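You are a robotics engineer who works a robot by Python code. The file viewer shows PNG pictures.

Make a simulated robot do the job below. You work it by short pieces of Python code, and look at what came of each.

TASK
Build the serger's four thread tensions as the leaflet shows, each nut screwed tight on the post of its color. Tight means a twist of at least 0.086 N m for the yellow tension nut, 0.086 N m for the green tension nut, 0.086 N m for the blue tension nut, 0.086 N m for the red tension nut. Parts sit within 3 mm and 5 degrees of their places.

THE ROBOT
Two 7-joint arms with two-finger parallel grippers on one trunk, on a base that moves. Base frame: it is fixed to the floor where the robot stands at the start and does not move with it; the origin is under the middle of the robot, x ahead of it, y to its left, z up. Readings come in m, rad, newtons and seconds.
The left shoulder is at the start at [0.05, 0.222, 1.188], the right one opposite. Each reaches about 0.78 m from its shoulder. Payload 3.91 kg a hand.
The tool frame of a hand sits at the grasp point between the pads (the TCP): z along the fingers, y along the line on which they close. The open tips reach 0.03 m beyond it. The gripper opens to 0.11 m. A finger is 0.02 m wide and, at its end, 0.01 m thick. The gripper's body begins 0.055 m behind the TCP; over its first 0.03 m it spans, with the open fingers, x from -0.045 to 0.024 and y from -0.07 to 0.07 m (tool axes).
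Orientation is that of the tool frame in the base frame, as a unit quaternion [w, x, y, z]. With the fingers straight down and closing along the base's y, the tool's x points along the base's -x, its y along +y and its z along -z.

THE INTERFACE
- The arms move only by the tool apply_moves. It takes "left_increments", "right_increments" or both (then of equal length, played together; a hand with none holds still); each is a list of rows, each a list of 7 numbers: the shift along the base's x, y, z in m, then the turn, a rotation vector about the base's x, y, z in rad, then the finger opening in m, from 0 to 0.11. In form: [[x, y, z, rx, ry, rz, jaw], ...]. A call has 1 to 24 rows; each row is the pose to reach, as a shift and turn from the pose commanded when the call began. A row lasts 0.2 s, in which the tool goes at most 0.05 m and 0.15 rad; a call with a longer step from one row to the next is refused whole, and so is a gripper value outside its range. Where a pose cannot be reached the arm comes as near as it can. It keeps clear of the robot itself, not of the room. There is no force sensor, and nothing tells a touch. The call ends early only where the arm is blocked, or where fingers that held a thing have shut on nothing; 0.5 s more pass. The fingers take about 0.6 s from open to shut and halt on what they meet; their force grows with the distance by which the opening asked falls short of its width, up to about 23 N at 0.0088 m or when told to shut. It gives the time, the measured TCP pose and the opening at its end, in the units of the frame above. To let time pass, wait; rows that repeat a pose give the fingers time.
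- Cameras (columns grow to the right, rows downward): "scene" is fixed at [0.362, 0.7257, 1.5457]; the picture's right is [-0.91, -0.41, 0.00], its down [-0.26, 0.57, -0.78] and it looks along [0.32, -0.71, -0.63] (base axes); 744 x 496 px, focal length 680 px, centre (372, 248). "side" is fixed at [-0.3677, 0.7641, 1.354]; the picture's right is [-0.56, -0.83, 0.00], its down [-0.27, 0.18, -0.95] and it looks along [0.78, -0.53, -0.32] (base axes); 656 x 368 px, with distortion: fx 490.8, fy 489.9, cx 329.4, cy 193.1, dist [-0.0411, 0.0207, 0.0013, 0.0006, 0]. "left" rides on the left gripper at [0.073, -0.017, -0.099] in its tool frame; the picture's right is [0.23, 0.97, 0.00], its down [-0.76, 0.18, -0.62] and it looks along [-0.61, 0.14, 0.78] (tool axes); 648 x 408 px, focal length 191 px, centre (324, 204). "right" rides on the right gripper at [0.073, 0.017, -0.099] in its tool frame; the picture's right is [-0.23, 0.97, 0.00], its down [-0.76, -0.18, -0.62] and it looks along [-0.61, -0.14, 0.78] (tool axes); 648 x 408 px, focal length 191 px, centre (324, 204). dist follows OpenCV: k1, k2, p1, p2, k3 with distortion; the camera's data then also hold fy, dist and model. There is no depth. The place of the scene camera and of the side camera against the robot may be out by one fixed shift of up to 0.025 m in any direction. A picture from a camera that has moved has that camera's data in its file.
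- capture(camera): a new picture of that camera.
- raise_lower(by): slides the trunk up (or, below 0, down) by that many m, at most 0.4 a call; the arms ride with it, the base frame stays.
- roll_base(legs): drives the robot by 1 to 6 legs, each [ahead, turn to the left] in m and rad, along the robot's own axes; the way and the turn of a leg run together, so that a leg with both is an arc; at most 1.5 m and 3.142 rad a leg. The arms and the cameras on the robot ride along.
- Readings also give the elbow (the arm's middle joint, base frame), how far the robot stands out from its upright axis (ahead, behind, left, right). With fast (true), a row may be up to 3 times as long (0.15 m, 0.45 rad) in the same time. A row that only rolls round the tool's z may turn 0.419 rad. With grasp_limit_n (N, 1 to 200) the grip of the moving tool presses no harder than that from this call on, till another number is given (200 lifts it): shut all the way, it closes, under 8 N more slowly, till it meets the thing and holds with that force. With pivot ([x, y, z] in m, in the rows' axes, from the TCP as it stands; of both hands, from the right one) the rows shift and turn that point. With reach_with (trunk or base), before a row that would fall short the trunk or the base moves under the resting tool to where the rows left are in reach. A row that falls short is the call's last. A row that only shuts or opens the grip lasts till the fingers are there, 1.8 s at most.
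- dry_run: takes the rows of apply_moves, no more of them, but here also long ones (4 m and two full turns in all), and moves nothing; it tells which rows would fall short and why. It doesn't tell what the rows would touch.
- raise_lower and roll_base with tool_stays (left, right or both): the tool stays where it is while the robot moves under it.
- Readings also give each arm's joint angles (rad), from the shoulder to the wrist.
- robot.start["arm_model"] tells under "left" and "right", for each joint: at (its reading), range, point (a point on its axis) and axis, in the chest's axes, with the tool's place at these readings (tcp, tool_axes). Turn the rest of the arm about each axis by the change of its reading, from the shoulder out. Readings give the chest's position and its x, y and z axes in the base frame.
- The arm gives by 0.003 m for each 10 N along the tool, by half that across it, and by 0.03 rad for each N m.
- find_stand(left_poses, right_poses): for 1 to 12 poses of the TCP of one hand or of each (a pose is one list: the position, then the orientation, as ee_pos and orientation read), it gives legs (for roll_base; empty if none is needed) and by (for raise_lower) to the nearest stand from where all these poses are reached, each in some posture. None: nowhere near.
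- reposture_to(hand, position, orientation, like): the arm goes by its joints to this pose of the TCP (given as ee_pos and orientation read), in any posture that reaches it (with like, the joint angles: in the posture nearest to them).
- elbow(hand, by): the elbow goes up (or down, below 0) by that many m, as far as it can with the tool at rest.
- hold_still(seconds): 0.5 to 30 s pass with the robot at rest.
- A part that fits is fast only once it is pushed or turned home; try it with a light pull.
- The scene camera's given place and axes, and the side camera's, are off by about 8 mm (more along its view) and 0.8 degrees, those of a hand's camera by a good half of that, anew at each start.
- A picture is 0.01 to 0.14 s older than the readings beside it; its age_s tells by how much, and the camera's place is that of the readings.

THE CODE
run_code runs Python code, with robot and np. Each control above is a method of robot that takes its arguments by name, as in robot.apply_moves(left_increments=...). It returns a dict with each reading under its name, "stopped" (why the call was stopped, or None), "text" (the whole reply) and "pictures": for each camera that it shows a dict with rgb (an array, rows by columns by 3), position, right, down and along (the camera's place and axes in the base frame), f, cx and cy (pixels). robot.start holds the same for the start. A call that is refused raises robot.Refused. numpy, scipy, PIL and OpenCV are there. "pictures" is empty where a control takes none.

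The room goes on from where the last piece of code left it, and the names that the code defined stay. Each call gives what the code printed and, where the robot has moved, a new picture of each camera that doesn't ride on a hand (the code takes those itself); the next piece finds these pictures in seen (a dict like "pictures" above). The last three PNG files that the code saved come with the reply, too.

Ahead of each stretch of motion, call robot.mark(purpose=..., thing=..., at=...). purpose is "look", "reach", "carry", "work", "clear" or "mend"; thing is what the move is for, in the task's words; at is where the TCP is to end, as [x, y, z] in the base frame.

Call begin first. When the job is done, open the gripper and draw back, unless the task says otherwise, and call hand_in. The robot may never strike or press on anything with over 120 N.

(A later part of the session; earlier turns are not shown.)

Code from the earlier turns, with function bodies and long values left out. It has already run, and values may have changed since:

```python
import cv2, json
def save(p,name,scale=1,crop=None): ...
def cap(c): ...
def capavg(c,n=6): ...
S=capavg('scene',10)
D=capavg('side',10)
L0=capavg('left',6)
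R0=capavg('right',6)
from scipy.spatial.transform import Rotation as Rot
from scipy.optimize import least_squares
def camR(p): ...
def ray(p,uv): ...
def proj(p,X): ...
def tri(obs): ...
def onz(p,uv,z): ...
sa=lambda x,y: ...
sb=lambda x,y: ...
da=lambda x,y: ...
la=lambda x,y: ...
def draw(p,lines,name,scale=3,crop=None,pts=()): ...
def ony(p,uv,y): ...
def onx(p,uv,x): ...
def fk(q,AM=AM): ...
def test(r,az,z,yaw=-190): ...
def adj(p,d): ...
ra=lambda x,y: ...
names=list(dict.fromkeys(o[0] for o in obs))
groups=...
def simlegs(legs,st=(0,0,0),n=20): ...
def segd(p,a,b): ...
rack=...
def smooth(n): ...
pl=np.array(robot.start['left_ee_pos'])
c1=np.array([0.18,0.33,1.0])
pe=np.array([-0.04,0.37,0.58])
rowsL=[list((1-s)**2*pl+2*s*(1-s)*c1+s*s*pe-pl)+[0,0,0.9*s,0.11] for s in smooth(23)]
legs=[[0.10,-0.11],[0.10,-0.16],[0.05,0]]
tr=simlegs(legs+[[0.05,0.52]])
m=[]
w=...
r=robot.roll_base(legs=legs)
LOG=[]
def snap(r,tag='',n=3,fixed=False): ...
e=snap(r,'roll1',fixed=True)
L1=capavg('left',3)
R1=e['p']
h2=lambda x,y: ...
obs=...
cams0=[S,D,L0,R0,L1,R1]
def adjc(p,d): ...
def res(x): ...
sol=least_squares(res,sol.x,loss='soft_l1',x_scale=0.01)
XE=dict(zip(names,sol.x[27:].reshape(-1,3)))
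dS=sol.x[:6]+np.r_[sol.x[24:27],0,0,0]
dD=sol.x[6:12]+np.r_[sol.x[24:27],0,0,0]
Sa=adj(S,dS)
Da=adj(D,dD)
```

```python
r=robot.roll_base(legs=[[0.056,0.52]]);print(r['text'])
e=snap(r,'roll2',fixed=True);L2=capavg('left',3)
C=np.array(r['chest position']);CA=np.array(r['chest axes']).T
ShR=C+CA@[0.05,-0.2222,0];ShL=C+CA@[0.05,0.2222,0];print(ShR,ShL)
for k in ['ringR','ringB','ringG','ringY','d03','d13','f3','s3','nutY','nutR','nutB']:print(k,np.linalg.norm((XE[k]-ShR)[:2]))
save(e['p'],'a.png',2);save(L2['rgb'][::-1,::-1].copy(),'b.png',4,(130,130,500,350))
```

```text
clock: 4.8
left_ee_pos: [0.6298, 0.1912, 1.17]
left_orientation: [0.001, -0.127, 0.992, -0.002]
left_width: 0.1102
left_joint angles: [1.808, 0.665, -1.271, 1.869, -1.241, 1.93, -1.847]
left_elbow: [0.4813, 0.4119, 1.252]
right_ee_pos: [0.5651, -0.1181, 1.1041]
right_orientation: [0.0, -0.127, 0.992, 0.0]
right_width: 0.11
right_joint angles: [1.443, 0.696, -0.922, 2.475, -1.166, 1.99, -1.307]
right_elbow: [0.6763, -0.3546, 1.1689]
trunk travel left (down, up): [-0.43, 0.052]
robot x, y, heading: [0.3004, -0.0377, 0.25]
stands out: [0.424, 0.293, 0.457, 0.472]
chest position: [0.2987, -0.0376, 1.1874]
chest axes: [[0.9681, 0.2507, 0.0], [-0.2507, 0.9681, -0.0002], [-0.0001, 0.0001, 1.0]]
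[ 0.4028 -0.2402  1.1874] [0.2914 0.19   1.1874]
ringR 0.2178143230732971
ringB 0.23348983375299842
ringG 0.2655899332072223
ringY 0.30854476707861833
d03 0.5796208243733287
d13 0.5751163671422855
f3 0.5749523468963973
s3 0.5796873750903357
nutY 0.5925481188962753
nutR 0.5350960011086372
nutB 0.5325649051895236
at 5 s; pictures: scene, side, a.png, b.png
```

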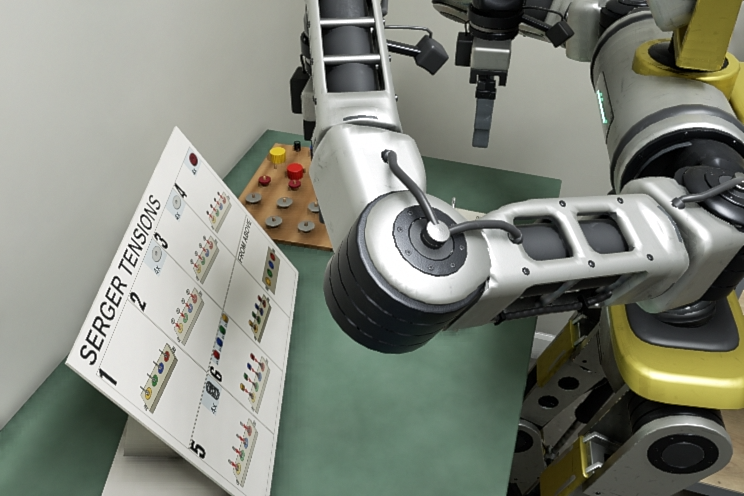

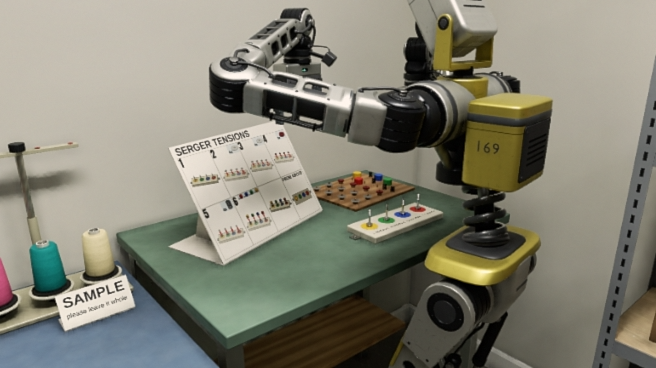

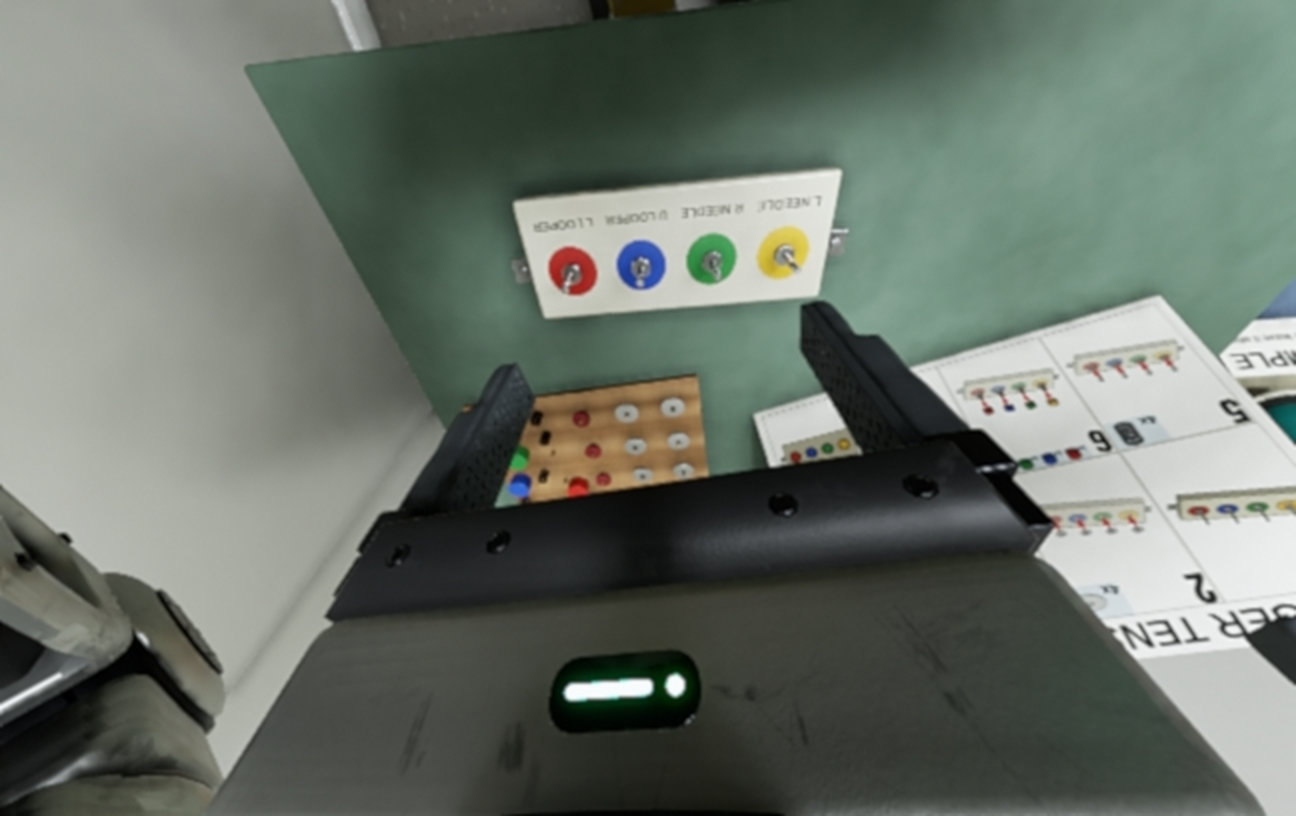

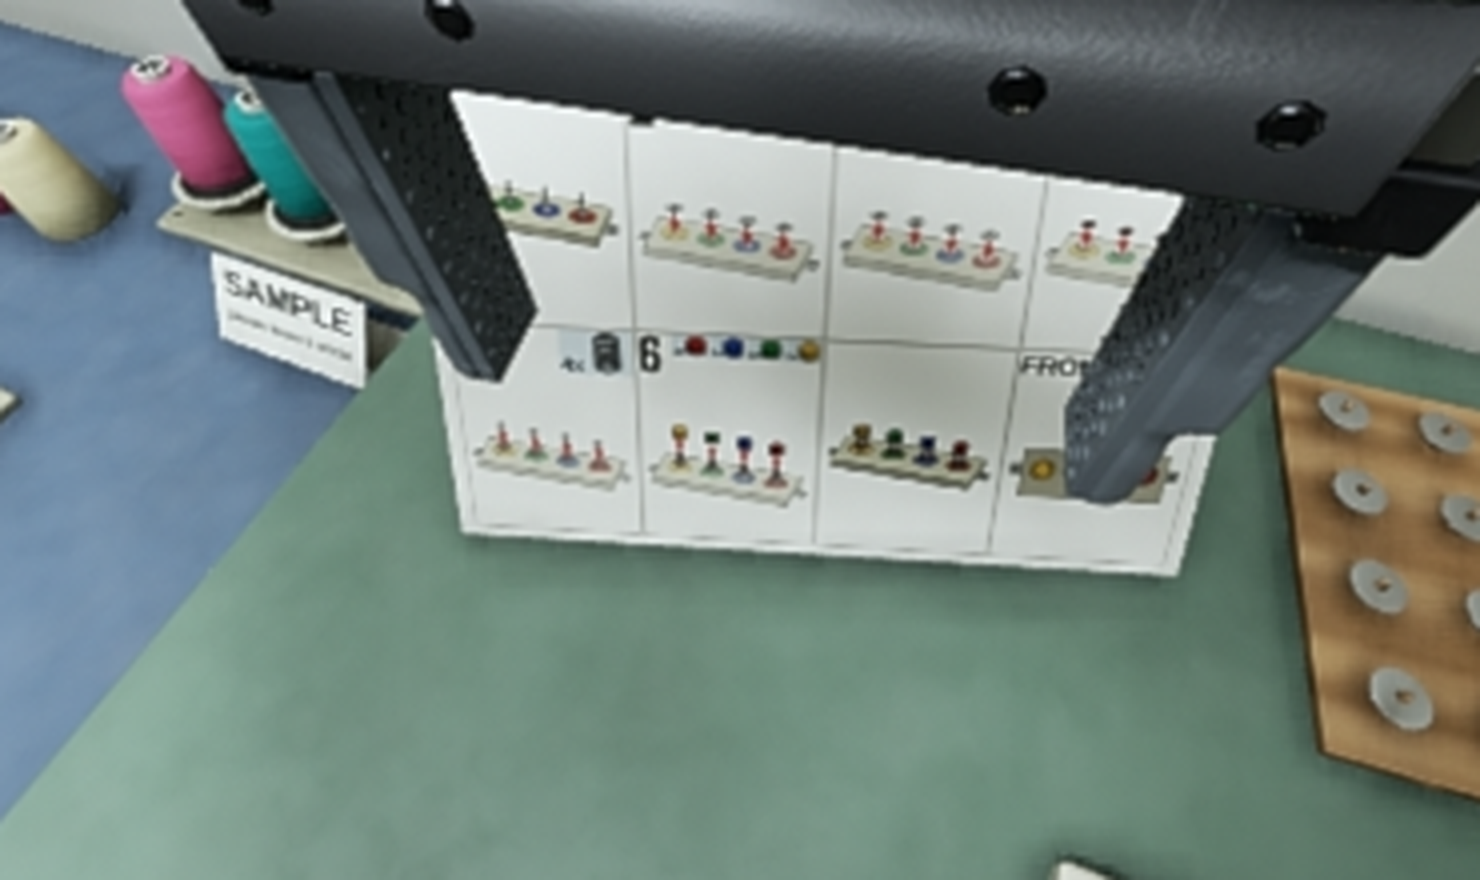

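```python
def q2R(q): return Rot.from_quat([q[1],q[2],q[3],q[0]])
def Rtool(az,tilt=0):
    a=np.radians(az);M=np.array([[np.cos(a),np.sin(a),0],[np.sin(a),-np.cos(a),0],[0,0,-1]]).T
    return Rot.from_matrix(M)*Rot.from_rotvec([0,np.radians(tilt),0])
CMD={'p':np.array([0.5655,-0.1181,1.1045]),'az':180+14.55,'tilt':0.,'jaw':0.11}
def plan(way,az=None,tilt=None,jaw=None,v=0.04,w=0.13,nmin=1,rnd=0.02,jawfrac=(0,1),ease=True):
    """rows along a polyline with rounded corners"""
    az=CMD['az'] if az is None else az; tilt=CMD['tilt'] if tilt is None else tilt; jaw=CMD['jaw'] if jaw is None else jaw
    W=[CMD['p']]+[np.array(x,float) for x in way];pts=[W[0]]
    for i in range(1,len(W)-1):
        a,b=W[i-1]-W[i],W[i+1]-W[i];la_,lb=np.linalg.norm(a),np.linalg.norm(b)
        A=W[i]+a/la_*min(rnd,la_*.5);B=W[i]+b/lb*min(rnd,lb*.5)
        pts+=[(1-t)**2*A+2*t*(1-t)*W[i]+t*t*B for t in np.linspace(0,1,9)]
    pts=np.array(pts+[W[-1]]);seg=np.diff(pts,axis=0);sl=np.linalg.norm(seg,axis=1)+1e-9
    cost=sl.copy()
    if len(W)>2: cost=np.linalg.norm(seg*[1,1,1.8],axis=1)+1e-9
    s=np.r_[0,np.cumsum(cost)]
    ang=np.radians(np.hypot(az-CMD['az'],tilt-CMD['tilt']));k=1.33 if ease else 1
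    n=max(nmin,int(np.ceil(k*s[-1]/v)),int(np.ceil(k*ang/w)))
    R0_=Rtool(CMD['az'],CMD['tilt']);rows=[]
    hs=np.r_[0,np.cumsum(np.linalg.norm(seg[:,:2],axis=1))]
    for u in (smooth(n) if ease else np.arange(1,n+1)/n):
        p=np.array([np.interp(u*s[-1],s,pts[:,j]) for j in range(3)])
        uo=np.interp(u*s[-1],s,hs)/hs[-1] if (len(W)>2 and hs[-1]>0.03) else u
        R=Rtool(CMD['az']+uo*(az-CMD['az']),CMD['tilt']+uo*(tilt-CMD['tilt']))
        uj=np.clip((u-jawfrac[0])/(jawfrac[1]-jawfrac[0]),0,1)
        rows.append([float(x) for x in list(p-CMD['p'])+list((R*R0_.inv()).as_rotvec())+[CMD['jaw']+uj*(jaw-CMD['jaw'])]])
    return rows,{'p':W[-1].copy(),'az':az,'tilt':tilt,'jaw':jaw}
LAST=r
def report(r):
    R=q2R(r['right_orientation']);d=(R*Rtool(CMD['az'],CMD['tilt']).inv()).as_rotvec()
    print('t',r['clock'],'cmd',CMD['p'],'err mm',np.round((np.array(r['right_ee_pos'])-CMD['p'])*1e3,1),'rot mrad',np.round(d*1e3,0),'w',r['right_width'],'q',r['right_joint angles'],'chest z',r['chest position'][2],'STOP' if r['stopped'] else '',r['stopped'] or '')
def run(rows,new,**kw):
    global LAST
    r=robot.apply_moves(right_increments=rows,**kw);CMD.update(new);LAST=r;report(r)
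    if r['stopped']: print(r['text']); raise RuntimeError('stopped')
    return r
def go(way,kw={},**k):
    rows,new=plan(way,**k);return run(rows,new,**kw)
def snap(r=None,tag='',n=3,fixed=False):
    r=r or LAST
    e={'tag':tag,'r':{k:v for k,v in r.items() if k!='pictures'},'p':capavg('right',n),'cmd':{k:np.copy(v) for k,v in CMD.items()}}
    if fixed: e['S']=capavg('scene',n); e['D']=capavg('side',n)
    LOG.append(e);return e
rows,new=plan([[0.635,-0.11,0.975]],az=100,jaw=0.07,nmin=18)
pl=np.array(r['left_ee_pos']);rel=pl-ShL
rowsL=[[float(x) for x in list(Rot.from_rotvec([0,0,1.8*s]).apply(rel)-rel+[0,0,-0.03*s])+[0,0,1.8*s,0.11]] for s in smooth(len(rows))]
t=robot.dry_run(left_increments=rowsL,right_increments=rows)['text'];print(len(rows),t)
if t.startswith('every'):
    robot.mark(purpose='reach',thing='first tension disc',at=[0.78,-0.0875,0.86])
    r=run(rows,new,left_increments=rowsL);print(r['text'],list(r['pictures']))
    e=snap(tag='way1',fixed=True);save(e['p'],'a.png',2.4)
```

```text
18 left hand would fall short: row 10, 11, 12, 13, 14, 15, 16, 17, 18 (row 10: joint 1, 6 at its end (1 is at the shoulder); short by 0.037 m and 0.105 rad; another posture of the arm reaches the last pose; with reach_with the robot looks for a place from which the rows are in reach)
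at 5 s; pictures: scene, side
```

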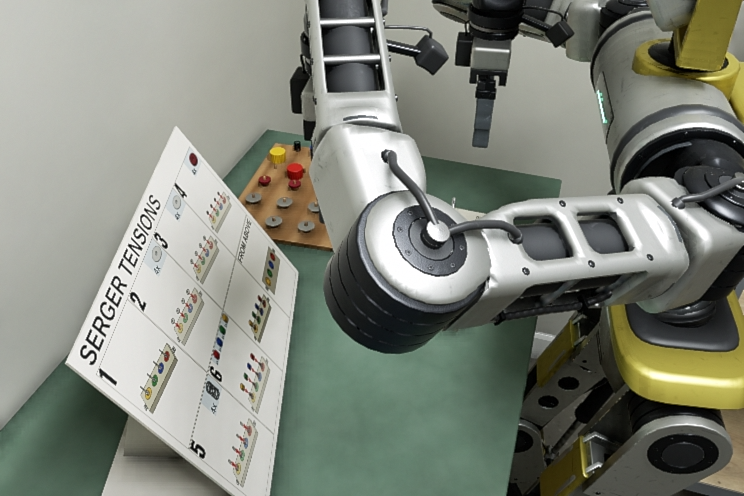

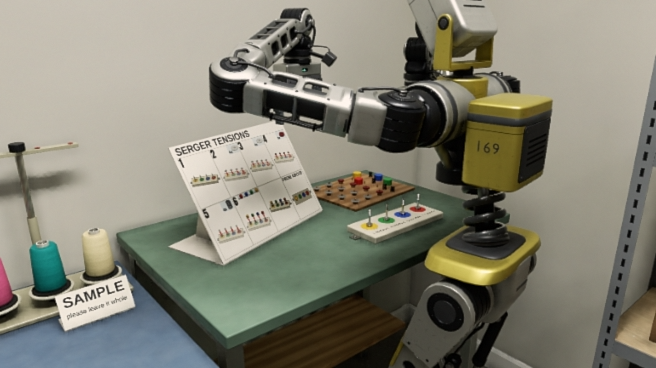

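```python
def leftrows(ang,dz,rad,n,pw):
    out=[]
    for s in smooth(n):
        v=Rot.from_rotvec([0,0,ang*s]).apply(rel);v[:2]*=1+(rad/0.338-1)*s
        out.append([float(x) for x in list(v-rel+[0,0,dz*(1-(1-s)**pw)])+[0,0,ang*s,0.11]])
    return out
for a in [(1.7,-0.2,0.3,20,1),(1.7,-0.2,0.3,20,2),(1.7,-0.24,0.27,20,2),(1.7,-0.35,0.27,20,1.3),(1.8,-0.4,0.25,22,1.2),(1.7,-0.15,0.4,20,2)]:
    print(a,robot.dry_run(left_increments=leftrows(*a))['text'])
```

```text
(1.7, -0.2, 0.3, 20, 1) every row is in reach
(1.7, -0.2, 0.3, 20, 2) every row is in reach
(1.7, -0.24, 0.27, 20, 2) every row is in reach
(1.7, -0.35, 0.27, 20, 1.3) every row is in reach
(1.8, -0.4, 0.25, 22, 1.2) every row is in reach
(1.7, -0.15, 0.4, 20, 2) every row is in reach
at 5 s; pictures: scene, side
```

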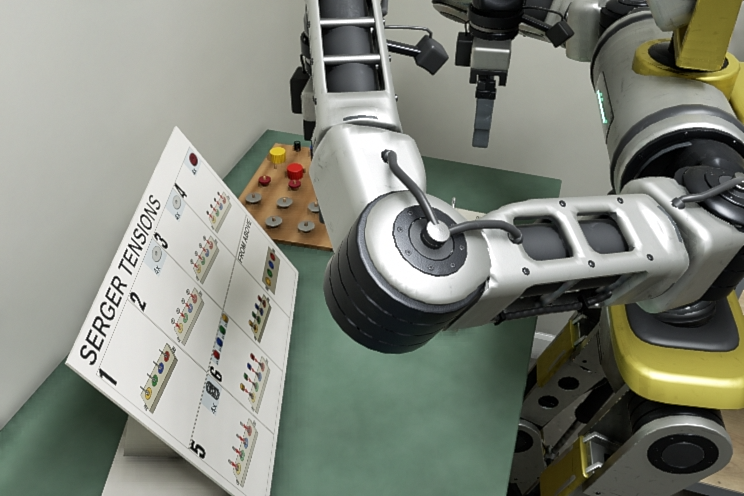

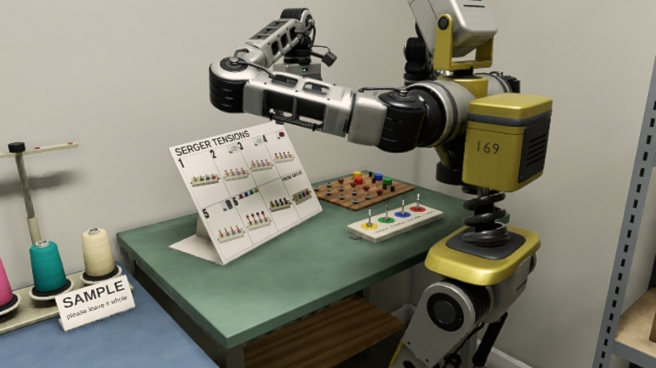

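```python
rows,new=plan([[0.635,-0.11,0.975]],az=100,jaw=0.07,nmin=18)
rowsL=leftrows(1.7,-0.2,0.3,len(rows),1.3)
t=robot.dry_run(left_increments=rowsL,right_increments=rows)['text'];print(len(rows),t)
if t.startswith('every'):
    robot.mark(purpose='reach',thing='first tension disc',at=[0.78,-0.0875,0.86])
    r=run(rows,new,left_increments=rowsL);print(r['text'],list(r['pictures']))
    e=snap(tag='way1',fixed=True);save(e['p'],'a.png',2.4)
```

```text
18 every row is in reach
t 9.0 cmd [ 0.635 -0.11   0.975] err mm [ 0.3 -0.6  0.3] rot mrad [-2.  1. -3.] w 0.0689 q [1.4, 0.874, -1.487, 2.33, -1.681, 1.614, -0.042] chest z 1.1877  
clock: 9.0
left_ee_pos: [0.2515, 0.4897, 0.9703]
left_orientation: [-0.002, 0.829, -0.56, 0.0]
left_width: 0.1102
left_joint angles: [1.74, 2.536, -1.702, 2.196, -1.703, 1.62, -1.775]
left_elbow: [0.0213, 0.3125, 1.1456]
right_ee_pos: [0.6353, -0.1106, 0.9753]
right_orientation: [0.0, 0.644, 0.765, -0.001]
right_width: 0.0689
right_joint angles: [1.4, 0.874, -1.487, 2.33, -1.681, 1.614, -0.042]
right_elbow: [0.6536, -0.3977, 1.1548]
left joints allow a turn about the tool's z of: [1.222, -4.712]
right joints allow a turn about the tool's z of: [2.967, -2.967]
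trunk travel left (down, up): [-0.43, 0.052]
robot x, y, heading: [0.3005, -0.0376, 0.25]
stands out: [0.366, 0.293, 0.568, 0.499]
chest position: [0.2989, -0.0377, 1.1877]
chest axes: [[0.968, 0.251, 0.0], [-0.251, 0.968, 0.0], [0.0, 0.0, 1.0]] []
at 9 s; pictures: scene, side, a.png
```

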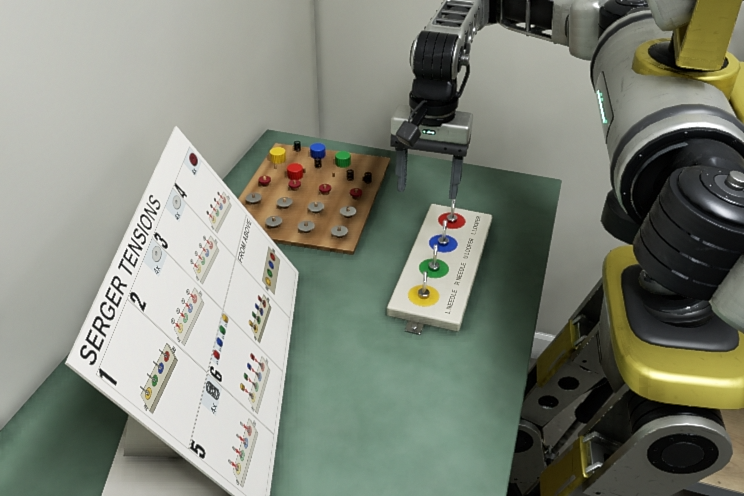

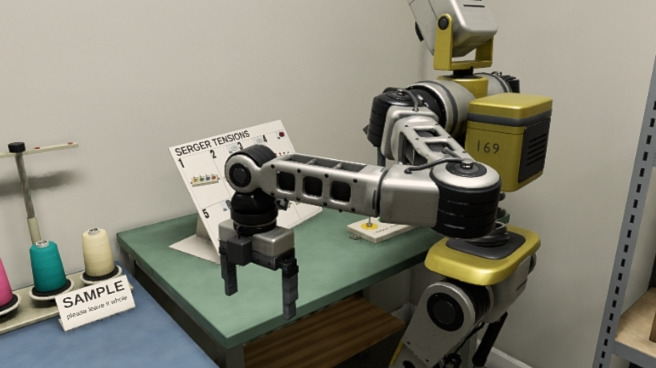

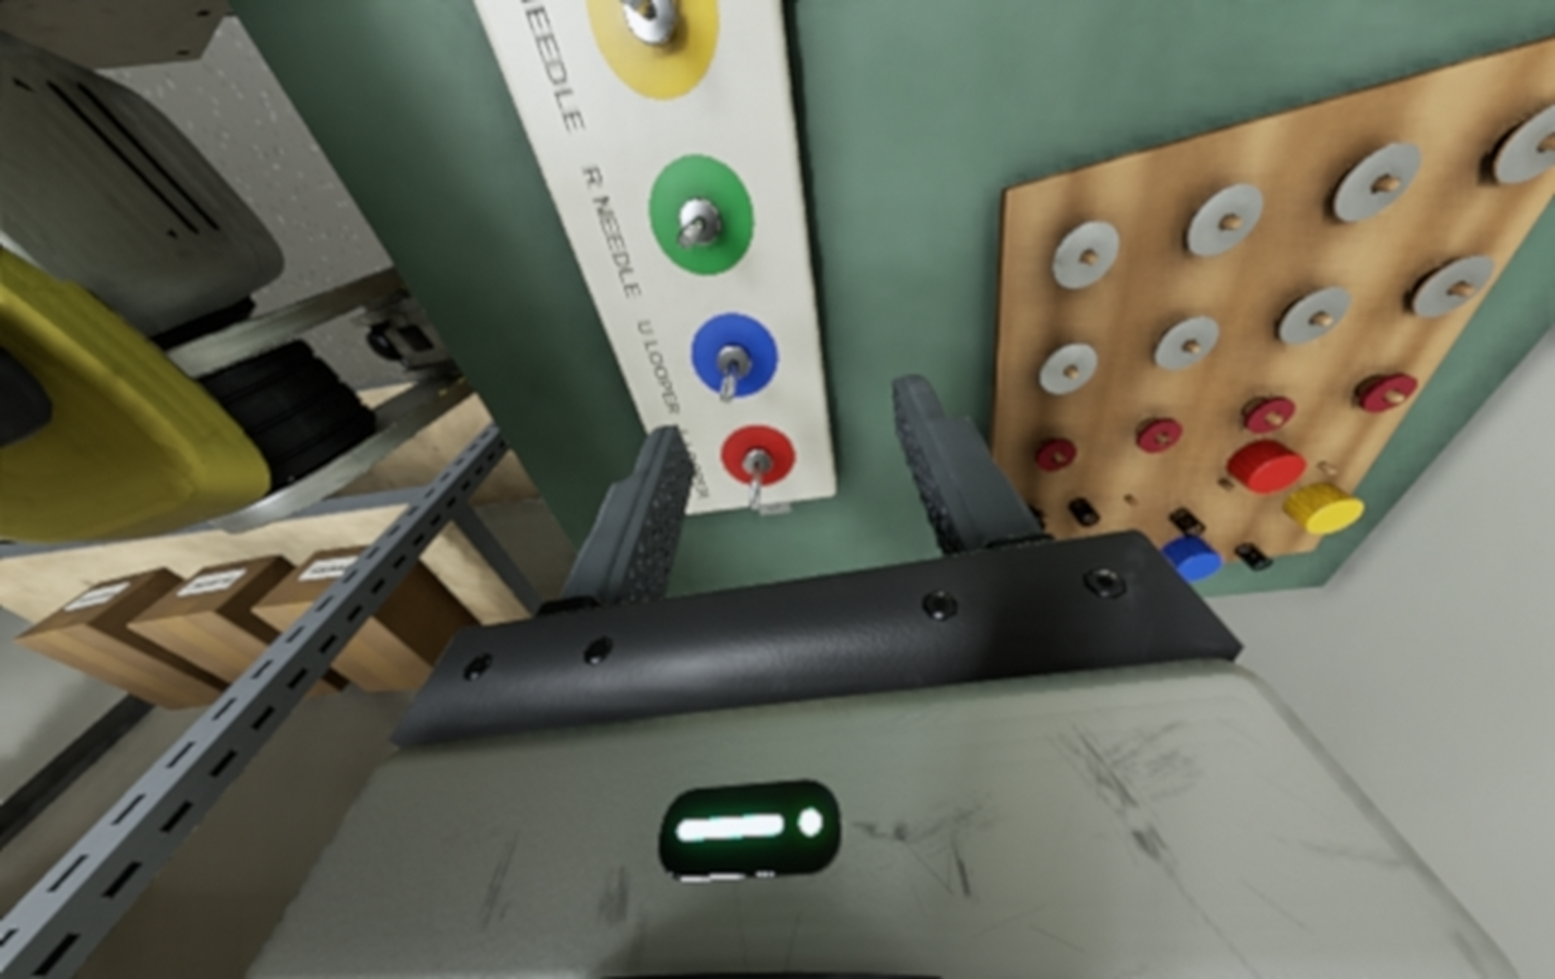

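```python
r=go([[0.78,-0.0875,0.905]],az=10,jaw=0.046)
e=snap(tag='hover d00',fixed=True);save(e['p'],'a.png',2.4);save(e['p'],'b.png',7,(220,40,420,220));save(LOG[-2]['p'],'c.png',6,(220,0,380,220))
```

```text
t 13.0 cmd [ 0.78   -0.0875  0.905 ] err mm [1.9 1.5 0.2] rot mrad [-4. -0. -0.] w 0.046 q [1.267, 0.695, -1.468, 1.691, -1.813, 1.511, 1.072] chest z 1.1878
at 13 s; pictures: scene, side, a.png, b.png, c.png
```

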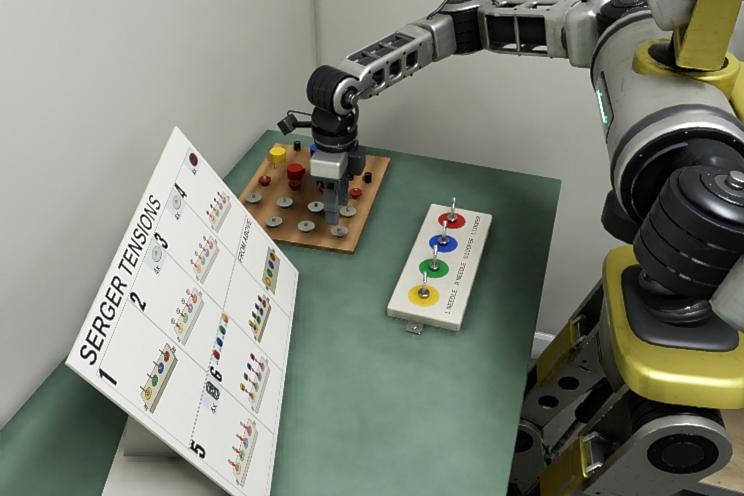

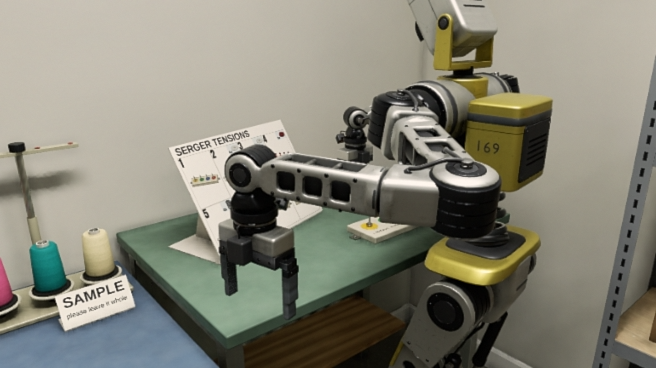

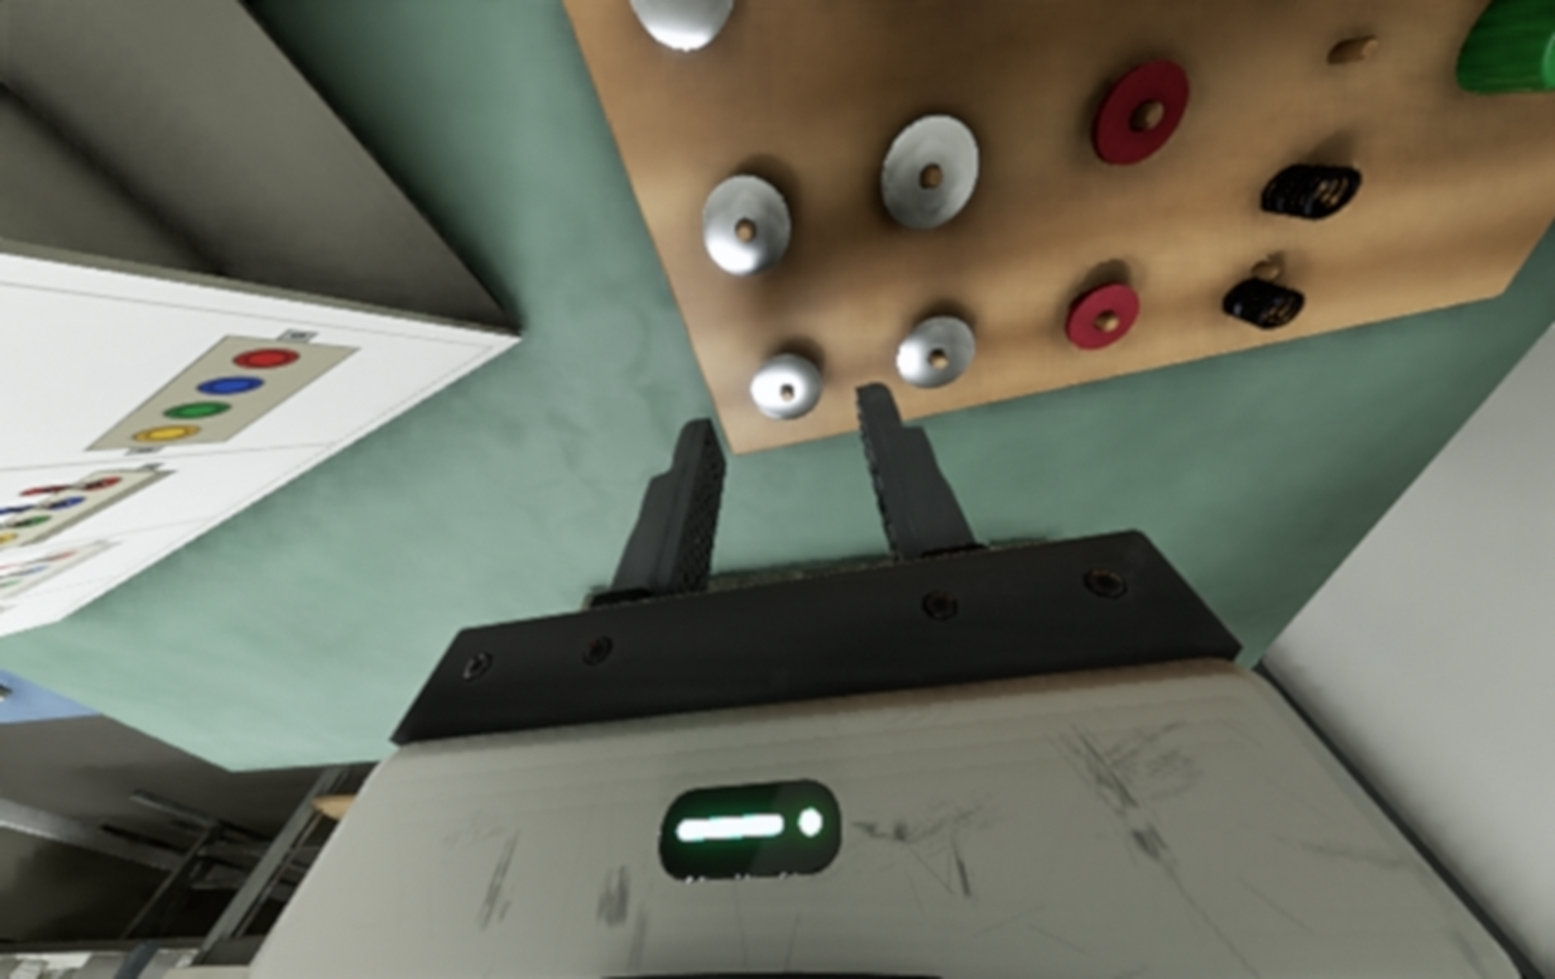

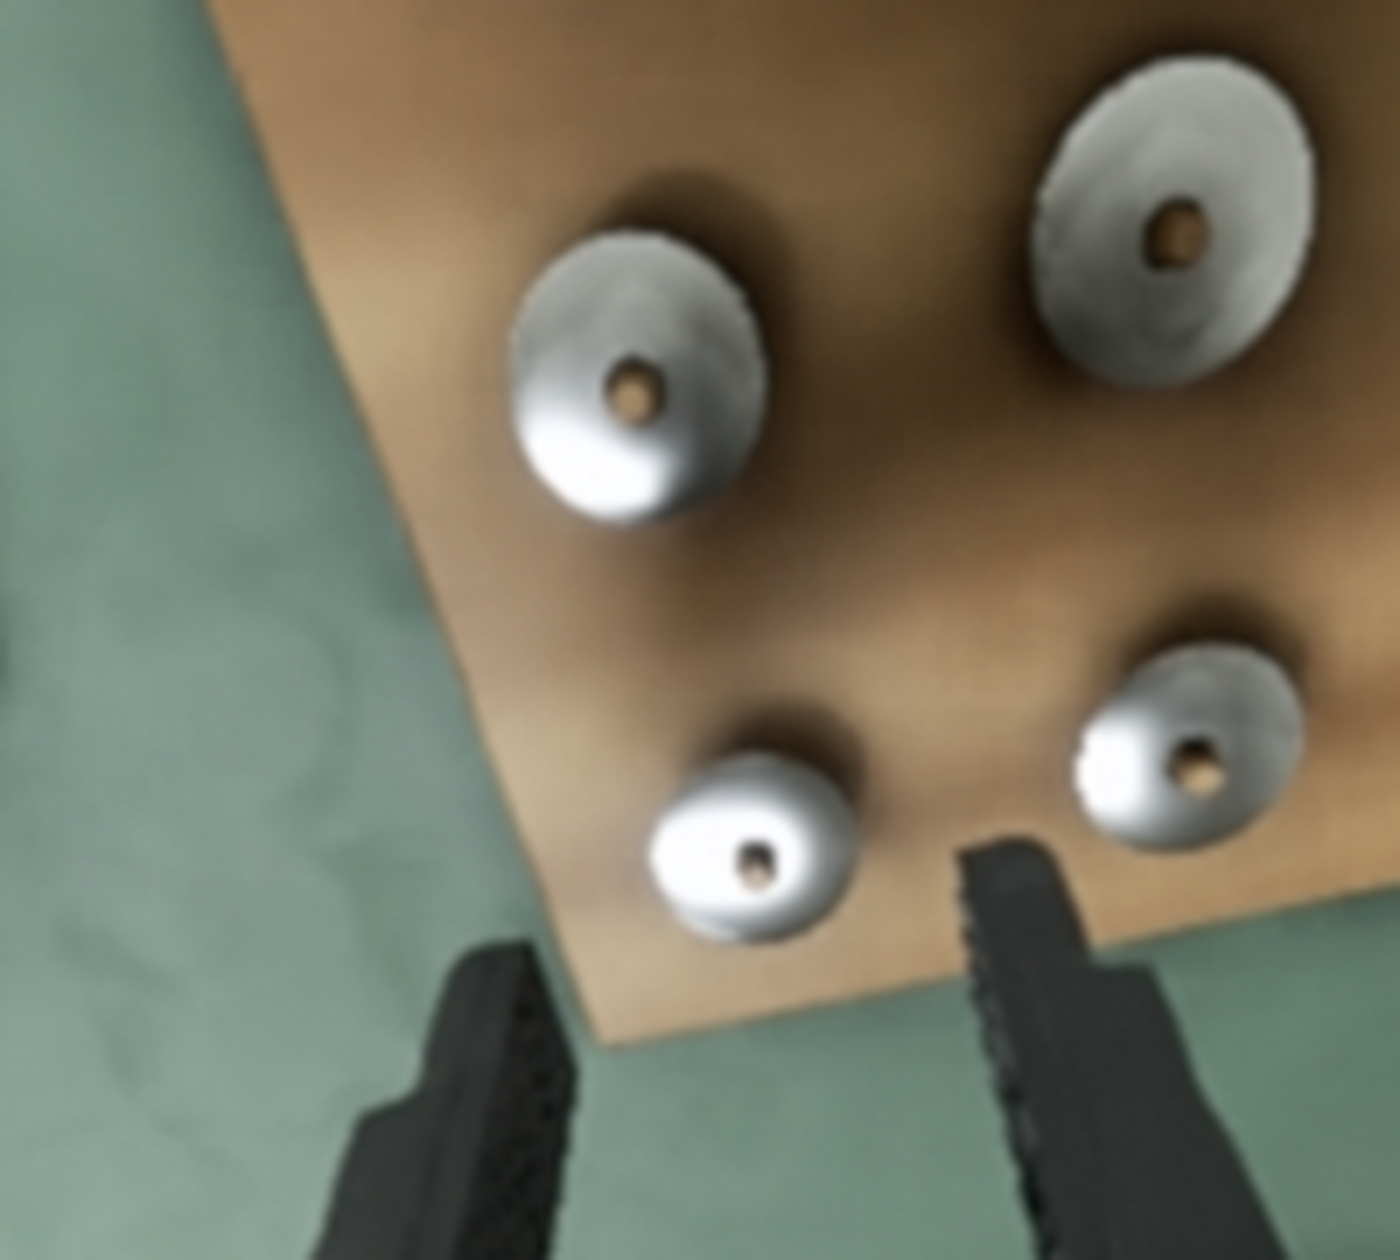

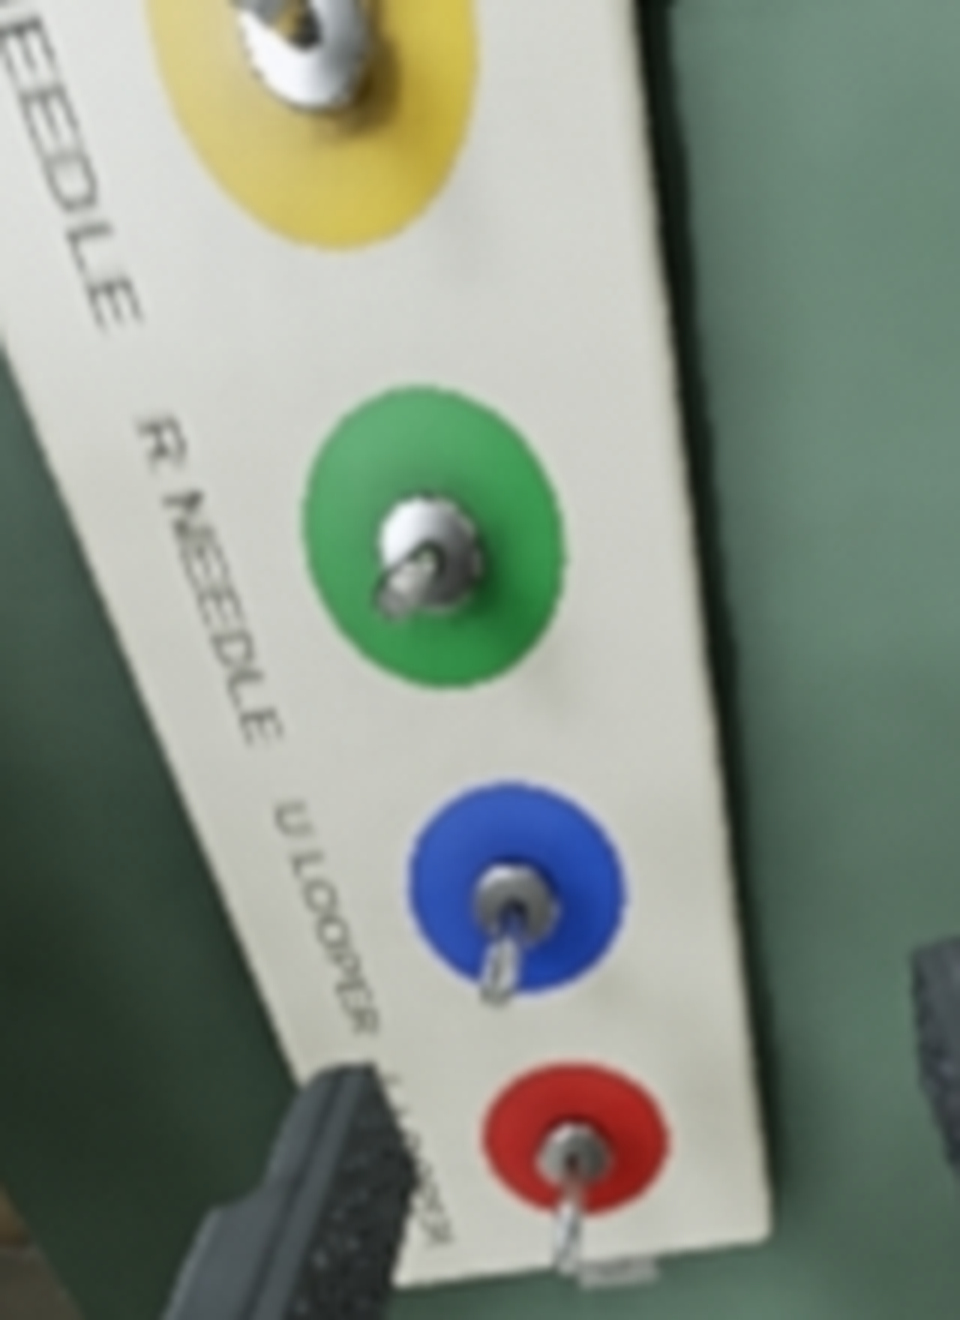

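```python
LOG.insert(0,{'tag':'start','r':{k:v for k,v in robot.start.items() if k!='pictures'},'p':R0})
def readings(e):
    r=e['r'];p1=np.array(r['right_ee_pos']);R1_=q2R(r['right_orientation']).as_matrix()
    C=np.array(r['chest position']);CA=np.array(r['chest axes']).T
    t,R,_=fk(r['right_joint angles']);return p1,R1_,C+CA@t,CA@R
for e in LOG:
    p1,Ra,p2,Rb=readings(e);p=e['p']
    print(e['tag'],'fk-ee',(p2-p1)*1e3,Rot.from_matrix(Rb@Ra.T).as_rotvec()*1e3,'cam',Ra.T@(p['position']-p1)*1e3,Rot.from_matrix(Ra.T@camR(p)).as_rotvec())
print([cap('right')['position'] for _ in range(3)])
import os; print(os.cpu_count())
```

```text
start fk-ee [-1.3281  0.2051 -0.1642] [ 0.3314 -1.7912  0.7371] cam [ 75.0297  17.2502 -97.4502] [-0.4802 -0.6034  1.7218]
roll1 fk-ee [-1.1126 -0.4079  0.9925] [-1.7455 -1.01   -1.0877] cam [ 74.8395  16.1256 -98.7044] [-0.477  -0.6053  1.7237]
roll2 fk-ee [ 0.7011 -0.1913 -0.6456] [-0.1949  0.3317 -2.1347] cam [ 73.2613  16.281  -97.7   ] [-0.4783 -0.6037  1.7252]
way1 fk-ee [ 0.4041  0.3935 -1.5424] [-1.2145  0.221   2.7379] cam [ 73.3001  15.3984 -96.6182] [-0.4776 -0.6057  1.7246]
hover d00 fk-ee [-1.3885 -1.0089 -0.9799] [-0.5229  1.6658 -0.7717] cam [ 70.1706  18.0331 -98.8533] [-0.4793 -0.6021  1.7236]
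[array([ 0.8541, -0.0912,  1.0041]), array([ 0.8541, -0.0912,  1.0041]), array([ 0.8541, -0.0912,  1.0041])]
2
at 13 s; pictures: none, as the robot has not moved
```

```python
from scipy.ndimage import map_coordinates, gaussian_filter1d, spline_filter
RC0=Rot.from_rotvec([-0.4785,-0.6040,1.7238]).as_matrix();TC0=np.array([0.073,0.017,-0.099])
HE=np.r_[RC0@sol.x[18:21],RC0@sol.x[21:24],0,0,0]   # dt, drot (tool axes), df,dcx,dcy
def handcam(tp,tR,he=None):
    he=HE if he is None else he
    R=tR@Rot.from_rotvec(he[3:6]).as_matrix()@RC0
    return {'position':tp+tR@(TC0+he[:3]),'R':R,'right':R[:,0],'down':R[:,1],'along':R[:,2],'f':191.2+he[6],'cx':324+he[7],'cy':204+he[8]}
def camR(p):
    if 'R' in p: return p['R']
    R=np.array([p['right'],p['down'],p['along']]).T
    u,s,vt=np.linalg.svd(R); return u@vt
def prior(e):
    p1,Ra,p2,Rb=readings(e);p=e['p'];Rc=camR(p)@RC0.T
    R=Rot.from_matrix([Ra,Rb,Rc]).mean().as_matrix();p3=p['position']-R@TC0
    return (p1+p2+p3)/3,R
def view(e):
    if 'tp' not in e: e['tp'],e['tR']=prior(e)
    c=handcam(e['tp'],e['tR']);c['rgb']=e['p']['rgb'];return c
def coef(p):
    if 'co' not in p: p['co']=[spline_filter(p['f32'][...,c].astype(float),3).astype(np.float32) for c in range(3)]
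    return p['co']
def samp(p,uv):
    co=coef(p);return np.stack([map_coordinates(co[c],[uv[...,1]-.5,uv[...,0]-.5],order=3,prefilter=False,mode='nearest') for c in range(3)],-1)
def gripmask(w,mg=2):
    c=handcam(np.zeros(3),np.eye(3));m=np.zeros((408,648),np.uint8)
    def box(x,y,z):
        P=np.array([[a,b,d] for a in x for b in y for d in z]);uv=proj(c,P)-.5
        cv2.fillConvexPoly(m,cv2.convexHull(np.round(uv*8).astype(np.int32)),1,8,3)
    for s in (-1,1):
        box((-.0105,.0105),(s*w/2,s*(w/2+.0105)),(0.03,0.0))
        box((-.0108,.0108),(s*w/2,s*(w/2+.0155)),(0.009,-0.04))
        box((-.013,.013),(s*w/2,s*(w/2+.02)),(-0.036,-0.06))
    cv2.fillPoly(m,[np.array([[100,408],[155,318],[163,308],[192,262],[475,220],[519,270],[648,400],[648,408]],np.int32)],1)
    return cv2.dilate(m,np.ones((2*mg+1,2*mg+1),np.uint8)) if mg else m
def cylpts(cy,phi,lev):
    x,y,z,r,h=cy;return np.stack([x+r*np.cos(phi),y+r*np.sin(phi),z-h*lev],-1)
def hidden(o,P,cyls,mg=0.0015):
    bad=np.zeros(len(P),bool)
    for x,y,z,r,h in cyls:
        for zz in np.linspace(z-h,z,max(2,int(h/0.002)+1)):
            t=(zz-o[2])/(P[:,2]-o[2]);Q=o+(P-o)*t[:,None]
            bad|=(t>0)&(t<0.999)&(np.hypot(Q[:,0]-x,Q[:,1]-y)<r+mg)
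    return bad
def findedge(p,uv,n,rng,thr,wc=None):
    t=np.arange(-rng-1.5,rng+1.51,0.25)
    pr=samp(p,uv[:,None]+n[:,None]*t[None,:,None])
    if wc is not None: pr=wc(pr)
    g=np.linalg.norm(gaussian_filter1d(pr,1.5,axis=1,order=1,mode='nearest')*4,axis=2)
    gw=g*np.exp(-0.5*(t/(1.2*rng))**2)*(np.abs(t)<=rng)*np.pad((g[:,1:-1]>=g[:,2:])&(g[:,1:-1]>=g[:,:-2]),((0,0),(1,1)))
    i=np.clip(gw.argmax(1),1,len(t)-2);k=np.arange(len(uv));a,b,c=g[k,i-1],g[k,i],g[k,i+1]
    d=t[i]+0.25*np.clip(0.5*(a-c)/np.minimum(a-2*b+c,-1e-6),-1,1)
    return d,(gw.max(1)>0)&(b>thr),b
def cyledges(p,c,cy,mask=None,occ=(),rng=3,thr=8,wc=None,top=False):
    o=c['position'];rp=c['f']*cy[3]/max(((np.array(cy[:3])-o)@camR(c))[2],0.02)
    N=int(np.clip(rp*5,24,140));phi=np.arange(N)*2*np.pi/N
    P=cylpts(cy,phi,0*phi);lev=(((o-P)[:,0]*np.cos(phi)+(o-P)[:,1]*np.sin(phi))>0)*(0. if top else 1.)
    P=cylpts(cy,phi,lev);T=cylpts(cy,phi+1e-3,lev)
    dd=np.hypot(o[0]-cy[0],o[1]-cy[1])
    if cy[4]>0.008 and dd>cy[3]*1.3 and not top:
        a0=np.arctan2(o[1]-cy[1],o[0]-cy[0]);da_=np.arccos(cy[3]/dd)
        L=np.linalg.norm(proj(c,cy[:3])-proj(c,np.array(cy[:3])-[0,0,cy[4]]));m=int(np.clip(L*0.8,2,30))
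        l2=np.tile(np.linspace(0.1,0.9,m),2);p2=np.repeat([a0+da_,a0-da_],m)
        phi=np.r_[phi,p2];lev=np.r_[lev,l2];P=np.r_[P,cylpts(cy,p2,l2)];T=np.r_[T,cylpts(cy,p2,l2+1e-3)]
    ok=((P-o)@camR(c))[:,2]>0.02
    uv=proj(c,P);tg=proj(c,T)-uv;n=np.stack([tg[:,1],-tg[:,0]],1);n/=np.linalg.norm(n,axis=1)[:,None]+1e-12
    out=proj(c,P+1e-4*np.stack([np.cos(phi),np.sin(phi),0*phi],1))-uv;n*=np.sign((out*n).sum(1))[:,None]
    H,W=p['rgb'].shape[:2];ok&=(uv[:,0]>4)&(uv[:,0]<W-4)&(uv[:,1]>4)&(uv[:,1]<H-4)
    if mask is not None: ok[ok]&=mask[uv[ok,1].astype(int),uv[ok,0].astype(int)]==0
    if len(occ): ok&=~hidden(o,P,occ)
    if ok.sum()<6: return None
    d,g,b=findedge(p,uv[ok],n[ok],rng,thr,wc)
    if g.sum()<6: return None
    return {'phi':phi[ok][g],'lev':lev[ok][g],'uv':(uv[ok]+n[ok]*d[:,None])[g],'n':n[ok][g],'g':b[g]}
def linedges(p,c,A,B,mask=None,occ=(),rng=3,thr=8,wc=None):
    s=np.linspace(0.03,0.97,70);P=A+(B-A)*s[:,None];o=c['position']
    ok=((P-o)@camR(c))[:,2]>0.03;uv=proj(c,P);tg=proj(c,P+(B-A)*1e-3)-uv
    n=np.stack([tg[:,1],-tg[:,0]],1);n/=np.linalg.norm(n,axis=1)[:,None]+1e-12
    nw=np.array([(B-A)[1],-(B-A)[0],0]);n*=np.sign(((proj(c,P+nw*1e-3)-uv)*n).sum(1))[:,None]
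    H,W=p['rgb'].shape[:2];ok&=(uv[:,0]>4)&(uv[:,0]<W-4)&(uv[:,1]>4)&(uv[:,1]<H-4)
    if mask is not None: ok[ok]&=mask[uv[ok,1].astype(int),uv[ok,0].astype(int)]==0
    if len(occ): ok&=~hidden(o,P,occ,0.003)
    if ok.sum()<6: return None
    d,g,b=findedge(p,uv[ok],n[ok],rng,thr,wc)
    if g.sum()<6: return None
    return {'s':s[ok][g],'uv':(uv[ok]+n[ok]*d[:,None])[g],'n':n[ok][g],'g':b[g]}
# world model
XY={k:XE[k][:2].copy() for k in XE if k[:4]=='ring' or k[:3]=='nut' or (k[0] in 'dfs' and k[1].isdigit())}
kind=lambda k:'ring' if k[:4]=='ring' else 'nut' if k[:3]=='nut' else k[0]
DIM={'ring':np.array([0.8373,0.0238,0.]),'d':np.array([0.8358,0.0145,0.002]),'f':np.array([0.8378,0.0115,0.003]),'s':np.array([0.8445,0.0065,0.018]),'nut':np.array([0.8453,0.016,0.019])}
HAS=set(XY)
def CY(k): return np.r_[XY[k],DIM[kind(k)]]
def circ(cy,lev=0): return cylpts(cy,np.linspace(0,2*np.pi,41),np.full(41,lev))
def overlay(c,name,scale=2.4,crop=None,extra=(),keys=None,pts=()):
    L=[(circ(CY(k),l),(0,255,255) if l==0 else (255,0,255)) for k in (HAS if keys is None else keys) for l in ((1,0) if DIM[kind(k)][2]>0.005 else (0,)) if ((CY(k)[:3]-c['position'])@camR(c))[2]>0.04]
    return draw(c,L+list(extra),name,scale,crop,pts)
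for e,nm in zip(LOG[-2:],'ab'):
    c=view(e);m=gripmask(e['r']['right_width'],0);c['rgb']=c['rgb'].copy();c['rgb'][m>0,2]=np.clip(c['rgb'][m>0,2].astype(int)+50,0,255)
    overlay(c,nm+'.png',3.5,(200,0,648,270))
```

```text
at 13 s; pictures: a.png, b.png
```

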